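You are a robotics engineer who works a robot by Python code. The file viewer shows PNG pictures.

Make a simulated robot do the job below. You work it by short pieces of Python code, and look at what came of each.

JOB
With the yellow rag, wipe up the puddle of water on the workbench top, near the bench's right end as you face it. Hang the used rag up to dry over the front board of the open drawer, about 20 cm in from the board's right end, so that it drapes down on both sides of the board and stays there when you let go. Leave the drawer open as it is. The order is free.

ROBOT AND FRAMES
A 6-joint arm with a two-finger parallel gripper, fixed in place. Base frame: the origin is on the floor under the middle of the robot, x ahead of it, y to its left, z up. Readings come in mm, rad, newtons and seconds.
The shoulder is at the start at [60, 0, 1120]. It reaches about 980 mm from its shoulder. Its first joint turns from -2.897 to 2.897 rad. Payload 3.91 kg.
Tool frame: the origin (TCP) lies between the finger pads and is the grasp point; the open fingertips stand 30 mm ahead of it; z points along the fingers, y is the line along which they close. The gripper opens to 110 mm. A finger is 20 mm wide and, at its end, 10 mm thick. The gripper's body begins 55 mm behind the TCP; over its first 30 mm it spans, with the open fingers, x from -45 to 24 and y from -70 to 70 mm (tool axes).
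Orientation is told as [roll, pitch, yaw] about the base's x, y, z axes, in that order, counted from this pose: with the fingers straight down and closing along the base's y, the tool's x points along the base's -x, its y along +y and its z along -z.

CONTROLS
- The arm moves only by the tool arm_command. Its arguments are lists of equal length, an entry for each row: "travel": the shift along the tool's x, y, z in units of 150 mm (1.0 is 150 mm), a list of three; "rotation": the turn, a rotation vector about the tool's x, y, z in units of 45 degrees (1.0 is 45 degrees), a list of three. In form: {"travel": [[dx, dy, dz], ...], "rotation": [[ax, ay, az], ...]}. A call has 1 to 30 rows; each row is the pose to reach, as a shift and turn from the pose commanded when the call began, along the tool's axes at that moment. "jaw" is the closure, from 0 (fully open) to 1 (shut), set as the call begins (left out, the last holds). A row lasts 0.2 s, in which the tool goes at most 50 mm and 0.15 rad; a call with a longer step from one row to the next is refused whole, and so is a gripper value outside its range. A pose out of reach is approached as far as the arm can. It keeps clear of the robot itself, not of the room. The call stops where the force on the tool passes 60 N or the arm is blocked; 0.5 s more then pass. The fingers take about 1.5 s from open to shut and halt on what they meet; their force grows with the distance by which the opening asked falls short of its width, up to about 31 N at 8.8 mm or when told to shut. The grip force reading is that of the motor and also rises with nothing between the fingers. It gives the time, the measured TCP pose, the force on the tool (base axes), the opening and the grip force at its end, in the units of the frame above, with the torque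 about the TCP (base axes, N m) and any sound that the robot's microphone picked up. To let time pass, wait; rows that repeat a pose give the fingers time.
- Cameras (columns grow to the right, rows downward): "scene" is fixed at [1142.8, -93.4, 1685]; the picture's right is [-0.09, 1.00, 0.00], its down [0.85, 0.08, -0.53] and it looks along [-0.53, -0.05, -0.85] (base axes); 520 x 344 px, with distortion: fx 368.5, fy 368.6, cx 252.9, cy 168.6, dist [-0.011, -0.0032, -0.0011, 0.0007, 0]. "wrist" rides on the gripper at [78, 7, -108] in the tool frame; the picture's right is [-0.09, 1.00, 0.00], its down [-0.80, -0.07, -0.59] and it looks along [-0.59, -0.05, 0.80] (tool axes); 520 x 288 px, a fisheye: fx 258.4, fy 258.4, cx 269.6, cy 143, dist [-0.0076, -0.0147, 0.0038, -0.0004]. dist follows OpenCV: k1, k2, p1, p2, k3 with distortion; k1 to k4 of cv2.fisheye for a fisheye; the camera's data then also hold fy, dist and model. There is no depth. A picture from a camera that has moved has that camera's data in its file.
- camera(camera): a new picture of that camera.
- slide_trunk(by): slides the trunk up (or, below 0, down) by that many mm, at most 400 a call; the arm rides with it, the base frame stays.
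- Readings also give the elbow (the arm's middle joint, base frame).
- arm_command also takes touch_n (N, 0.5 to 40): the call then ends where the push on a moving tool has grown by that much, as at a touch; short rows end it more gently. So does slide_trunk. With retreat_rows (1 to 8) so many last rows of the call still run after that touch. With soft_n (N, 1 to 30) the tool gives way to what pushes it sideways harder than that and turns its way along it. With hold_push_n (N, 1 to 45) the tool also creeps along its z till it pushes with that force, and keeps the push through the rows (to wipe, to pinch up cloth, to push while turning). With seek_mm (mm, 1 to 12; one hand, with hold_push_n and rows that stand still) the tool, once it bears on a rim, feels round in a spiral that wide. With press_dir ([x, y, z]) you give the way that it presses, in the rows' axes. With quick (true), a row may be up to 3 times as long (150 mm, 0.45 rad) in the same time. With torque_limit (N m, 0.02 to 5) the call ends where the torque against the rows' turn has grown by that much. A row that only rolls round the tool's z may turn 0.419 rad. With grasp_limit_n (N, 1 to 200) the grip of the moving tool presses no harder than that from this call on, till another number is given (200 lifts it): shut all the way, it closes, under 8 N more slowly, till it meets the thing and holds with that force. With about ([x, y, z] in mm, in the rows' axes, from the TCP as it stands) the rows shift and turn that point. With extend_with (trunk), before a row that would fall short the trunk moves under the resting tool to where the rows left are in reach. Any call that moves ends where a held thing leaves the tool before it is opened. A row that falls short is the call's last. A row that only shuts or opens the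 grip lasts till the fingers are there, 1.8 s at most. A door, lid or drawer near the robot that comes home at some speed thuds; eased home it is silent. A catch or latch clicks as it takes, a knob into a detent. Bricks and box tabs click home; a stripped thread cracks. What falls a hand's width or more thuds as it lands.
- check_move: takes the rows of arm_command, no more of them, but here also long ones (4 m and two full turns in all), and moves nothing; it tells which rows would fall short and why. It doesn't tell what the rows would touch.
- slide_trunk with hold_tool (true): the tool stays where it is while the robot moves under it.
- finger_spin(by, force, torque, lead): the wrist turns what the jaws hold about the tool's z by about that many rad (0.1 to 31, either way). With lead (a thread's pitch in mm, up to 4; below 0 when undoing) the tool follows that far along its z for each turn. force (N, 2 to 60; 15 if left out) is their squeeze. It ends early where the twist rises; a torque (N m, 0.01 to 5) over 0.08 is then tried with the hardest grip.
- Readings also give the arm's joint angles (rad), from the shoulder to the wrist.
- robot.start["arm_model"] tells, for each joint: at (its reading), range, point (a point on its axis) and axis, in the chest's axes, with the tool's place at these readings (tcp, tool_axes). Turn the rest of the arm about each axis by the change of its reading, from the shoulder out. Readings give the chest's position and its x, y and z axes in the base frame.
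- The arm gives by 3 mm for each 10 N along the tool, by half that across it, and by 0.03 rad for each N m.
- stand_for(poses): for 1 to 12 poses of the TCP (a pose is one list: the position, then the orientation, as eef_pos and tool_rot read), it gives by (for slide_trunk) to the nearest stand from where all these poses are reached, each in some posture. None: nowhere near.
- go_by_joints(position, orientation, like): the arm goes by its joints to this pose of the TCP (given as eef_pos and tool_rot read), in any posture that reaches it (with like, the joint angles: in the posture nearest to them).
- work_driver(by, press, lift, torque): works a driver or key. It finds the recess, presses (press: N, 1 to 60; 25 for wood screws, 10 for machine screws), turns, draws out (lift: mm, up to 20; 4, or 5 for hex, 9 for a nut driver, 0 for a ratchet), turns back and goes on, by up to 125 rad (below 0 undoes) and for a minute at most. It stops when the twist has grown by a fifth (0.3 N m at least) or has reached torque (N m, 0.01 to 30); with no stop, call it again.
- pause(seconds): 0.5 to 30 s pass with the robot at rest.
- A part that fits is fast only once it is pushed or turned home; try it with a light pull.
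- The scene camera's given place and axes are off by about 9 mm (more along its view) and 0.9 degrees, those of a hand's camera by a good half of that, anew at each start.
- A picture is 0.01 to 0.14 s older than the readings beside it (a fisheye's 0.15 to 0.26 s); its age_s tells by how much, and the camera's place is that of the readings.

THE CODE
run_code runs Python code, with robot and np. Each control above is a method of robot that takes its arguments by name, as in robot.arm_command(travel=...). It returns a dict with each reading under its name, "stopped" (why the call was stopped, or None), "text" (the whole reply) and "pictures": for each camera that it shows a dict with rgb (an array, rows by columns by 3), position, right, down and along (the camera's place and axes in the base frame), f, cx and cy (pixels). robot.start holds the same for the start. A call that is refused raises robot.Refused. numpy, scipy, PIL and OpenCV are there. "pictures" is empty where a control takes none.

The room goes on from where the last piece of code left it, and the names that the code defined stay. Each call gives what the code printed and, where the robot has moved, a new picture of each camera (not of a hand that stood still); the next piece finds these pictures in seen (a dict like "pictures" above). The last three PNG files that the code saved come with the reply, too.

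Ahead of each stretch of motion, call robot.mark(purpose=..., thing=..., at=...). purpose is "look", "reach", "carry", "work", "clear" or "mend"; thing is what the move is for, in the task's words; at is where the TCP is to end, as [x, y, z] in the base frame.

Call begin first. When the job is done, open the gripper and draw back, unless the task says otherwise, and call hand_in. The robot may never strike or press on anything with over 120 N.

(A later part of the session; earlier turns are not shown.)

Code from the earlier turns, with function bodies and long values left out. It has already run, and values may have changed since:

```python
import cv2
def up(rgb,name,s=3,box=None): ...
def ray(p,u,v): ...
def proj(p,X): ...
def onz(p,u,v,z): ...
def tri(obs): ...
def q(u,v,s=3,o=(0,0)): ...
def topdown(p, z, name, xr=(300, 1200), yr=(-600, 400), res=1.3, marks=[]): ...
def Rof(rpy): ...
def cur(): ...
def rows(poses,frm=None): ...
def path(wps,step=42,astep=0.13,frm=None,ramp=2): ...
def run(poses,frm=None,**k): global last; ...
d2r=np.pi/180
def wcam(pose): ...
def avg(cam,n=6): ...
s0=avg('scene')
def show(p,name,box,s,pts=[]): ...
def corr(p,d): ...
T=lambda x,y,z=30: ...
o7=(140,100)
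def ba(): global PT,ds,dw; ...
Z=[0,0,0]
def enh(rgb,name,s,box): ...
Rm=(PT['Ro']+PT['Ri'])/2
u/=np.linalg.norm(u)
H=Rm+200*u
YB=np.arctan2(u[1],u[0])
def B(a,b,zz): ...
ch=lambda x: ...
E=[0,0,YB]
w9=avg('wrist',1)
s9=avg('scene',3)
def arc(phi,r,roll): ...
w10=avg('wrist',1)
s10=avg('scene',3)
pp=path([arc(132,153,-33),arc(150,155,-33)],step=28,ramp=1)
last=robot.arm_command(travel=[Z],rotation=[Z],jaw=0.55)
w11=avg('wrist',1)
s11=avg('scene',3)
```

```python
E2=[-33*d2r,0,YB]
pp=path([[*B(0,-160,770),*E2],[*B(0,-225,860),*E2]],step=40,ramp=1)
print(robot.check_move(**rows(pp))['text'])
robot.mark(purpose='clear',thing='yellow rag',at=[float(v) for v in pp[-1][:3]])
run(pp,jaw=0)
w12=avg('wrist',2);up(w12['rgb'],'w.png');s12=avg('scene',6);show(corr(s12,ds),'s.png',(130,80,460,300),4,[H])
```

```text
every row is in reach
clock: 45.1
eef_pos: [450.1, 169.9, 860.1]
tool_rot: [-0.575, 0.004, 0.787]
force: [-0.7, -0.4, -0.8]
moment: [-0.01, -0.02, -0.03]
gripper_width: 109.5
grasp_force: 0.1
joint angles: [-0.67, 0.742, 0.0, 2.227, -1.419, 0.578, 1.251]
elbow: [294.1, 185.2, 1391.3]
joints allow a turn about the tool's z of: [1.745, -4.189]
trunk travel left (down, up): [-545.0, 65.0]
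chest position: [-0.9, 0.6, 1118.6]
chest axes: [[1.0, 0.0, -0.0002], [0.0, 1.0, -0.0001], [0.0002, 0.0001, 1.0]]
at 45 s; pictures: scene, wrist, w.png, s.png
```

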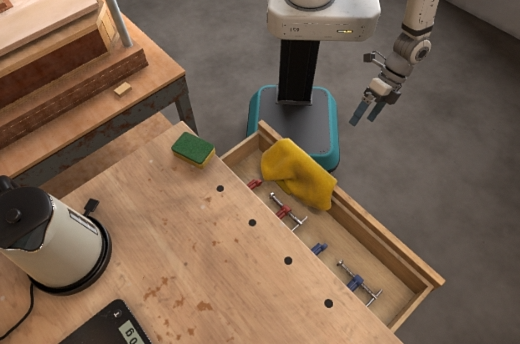

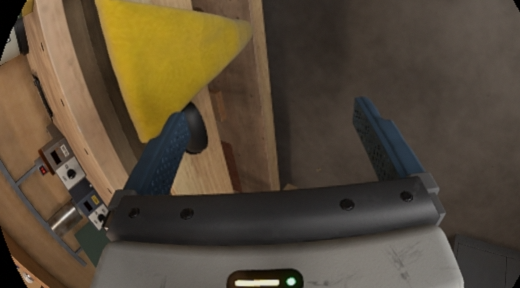

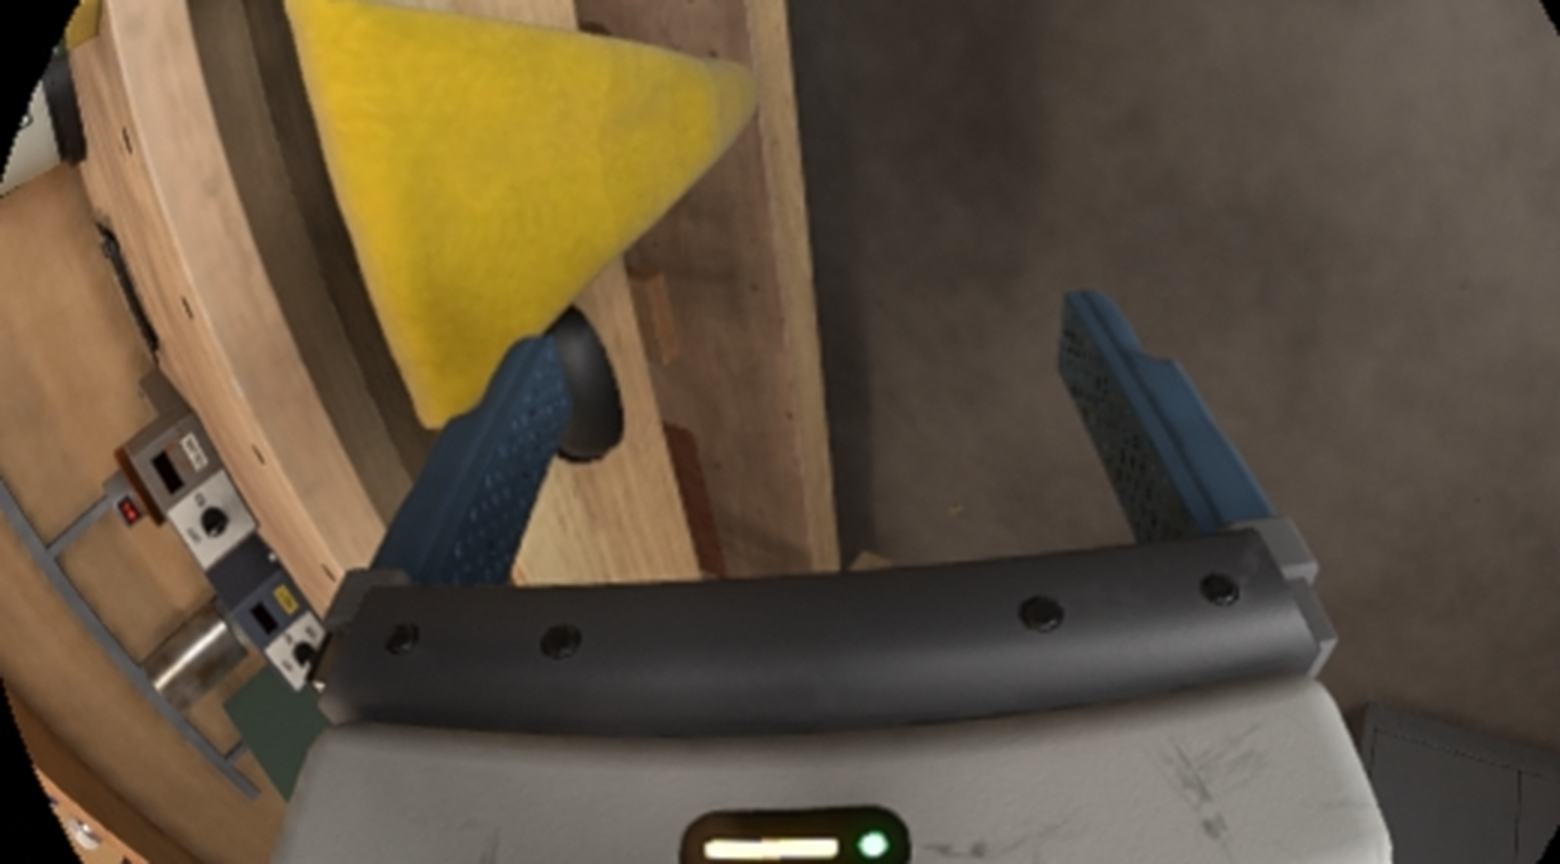

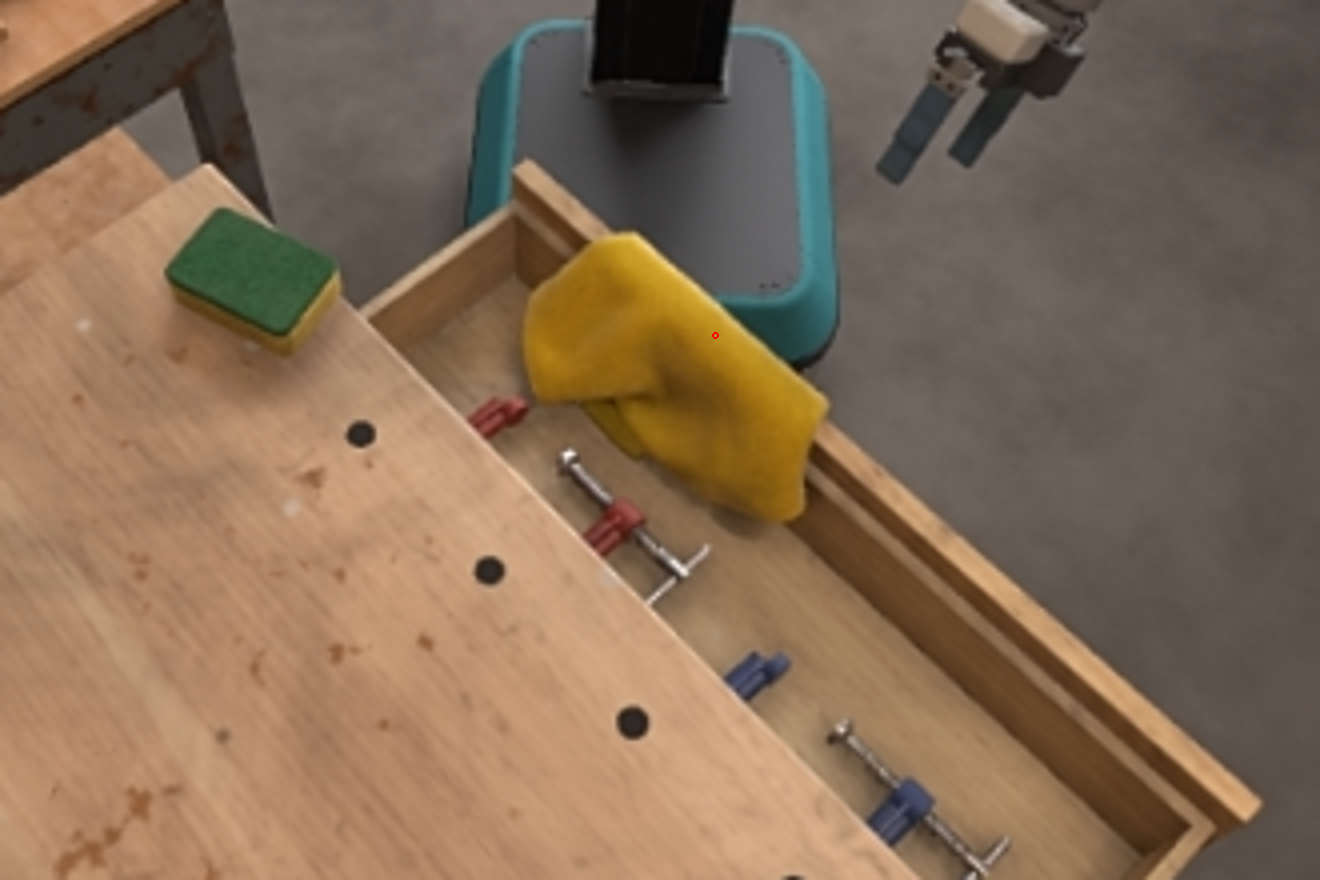

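```python
s13=avg('scene',10);sc=corr(s13,ds)
for nm,uv in dict(right=(612,236),left=(822,415)).items():
    X=onz(sc,*q(*uv,4,(130,80)),832);print(nm,'from right end',((X-Rm)@u).round(0))
def ym(p):
    a=p['rgb'][125:225,255:345].astype(float);return (a[...,2]<0.3*a[...,0])&(a[...,0]>110)&(a[...,1]>0.6*a[...,0])
for p in(s11,s12,s13):m=ym(p);print(m.sum(),np.argwhere(m).mean(0).round(2).tolist())
g=lambda p:cv2.cvtColor(p['rgb'][250:330,385:465],cv2.COLOR_RGB2GRAY).astype(np.float32)
print('drawer shift px',cv2.phaseCorrelate(g(s0),g(s13)))
A=np.array([onz(sc,*q(*uv,7,o7),907) for uv in[(328,222),(512,350),(392,463),(213,325)]]);C=np.array([onz(sc,*q(*uv,7,o7),907) for uv in[(316,221),(524,322),(424,450),(217,340)]])
ang=lambda M:np.degrees(np.arctan2(*((M[1]+M[2]-M[0]-M[3])[[1,0]])))
print('sponge',C.mean(0)-A.mean(0),ang(C)-ang(A))
```

```text
right from right end 97.0
left from right end 292.0
2578 [48.05, 42.69]
2575 [48.04, 42.73]
2577 [48.04, 42.7]
drawer shift px ((0.029323586097099508, -0.001034393209351947), 0.9978526397049428)
sponge [-3.   2.9  0. ] 8.958453650766408
at 45 s; pictures: none, as the robot has not moved
```

Request:
hand_in()

```text
Handed in.
```

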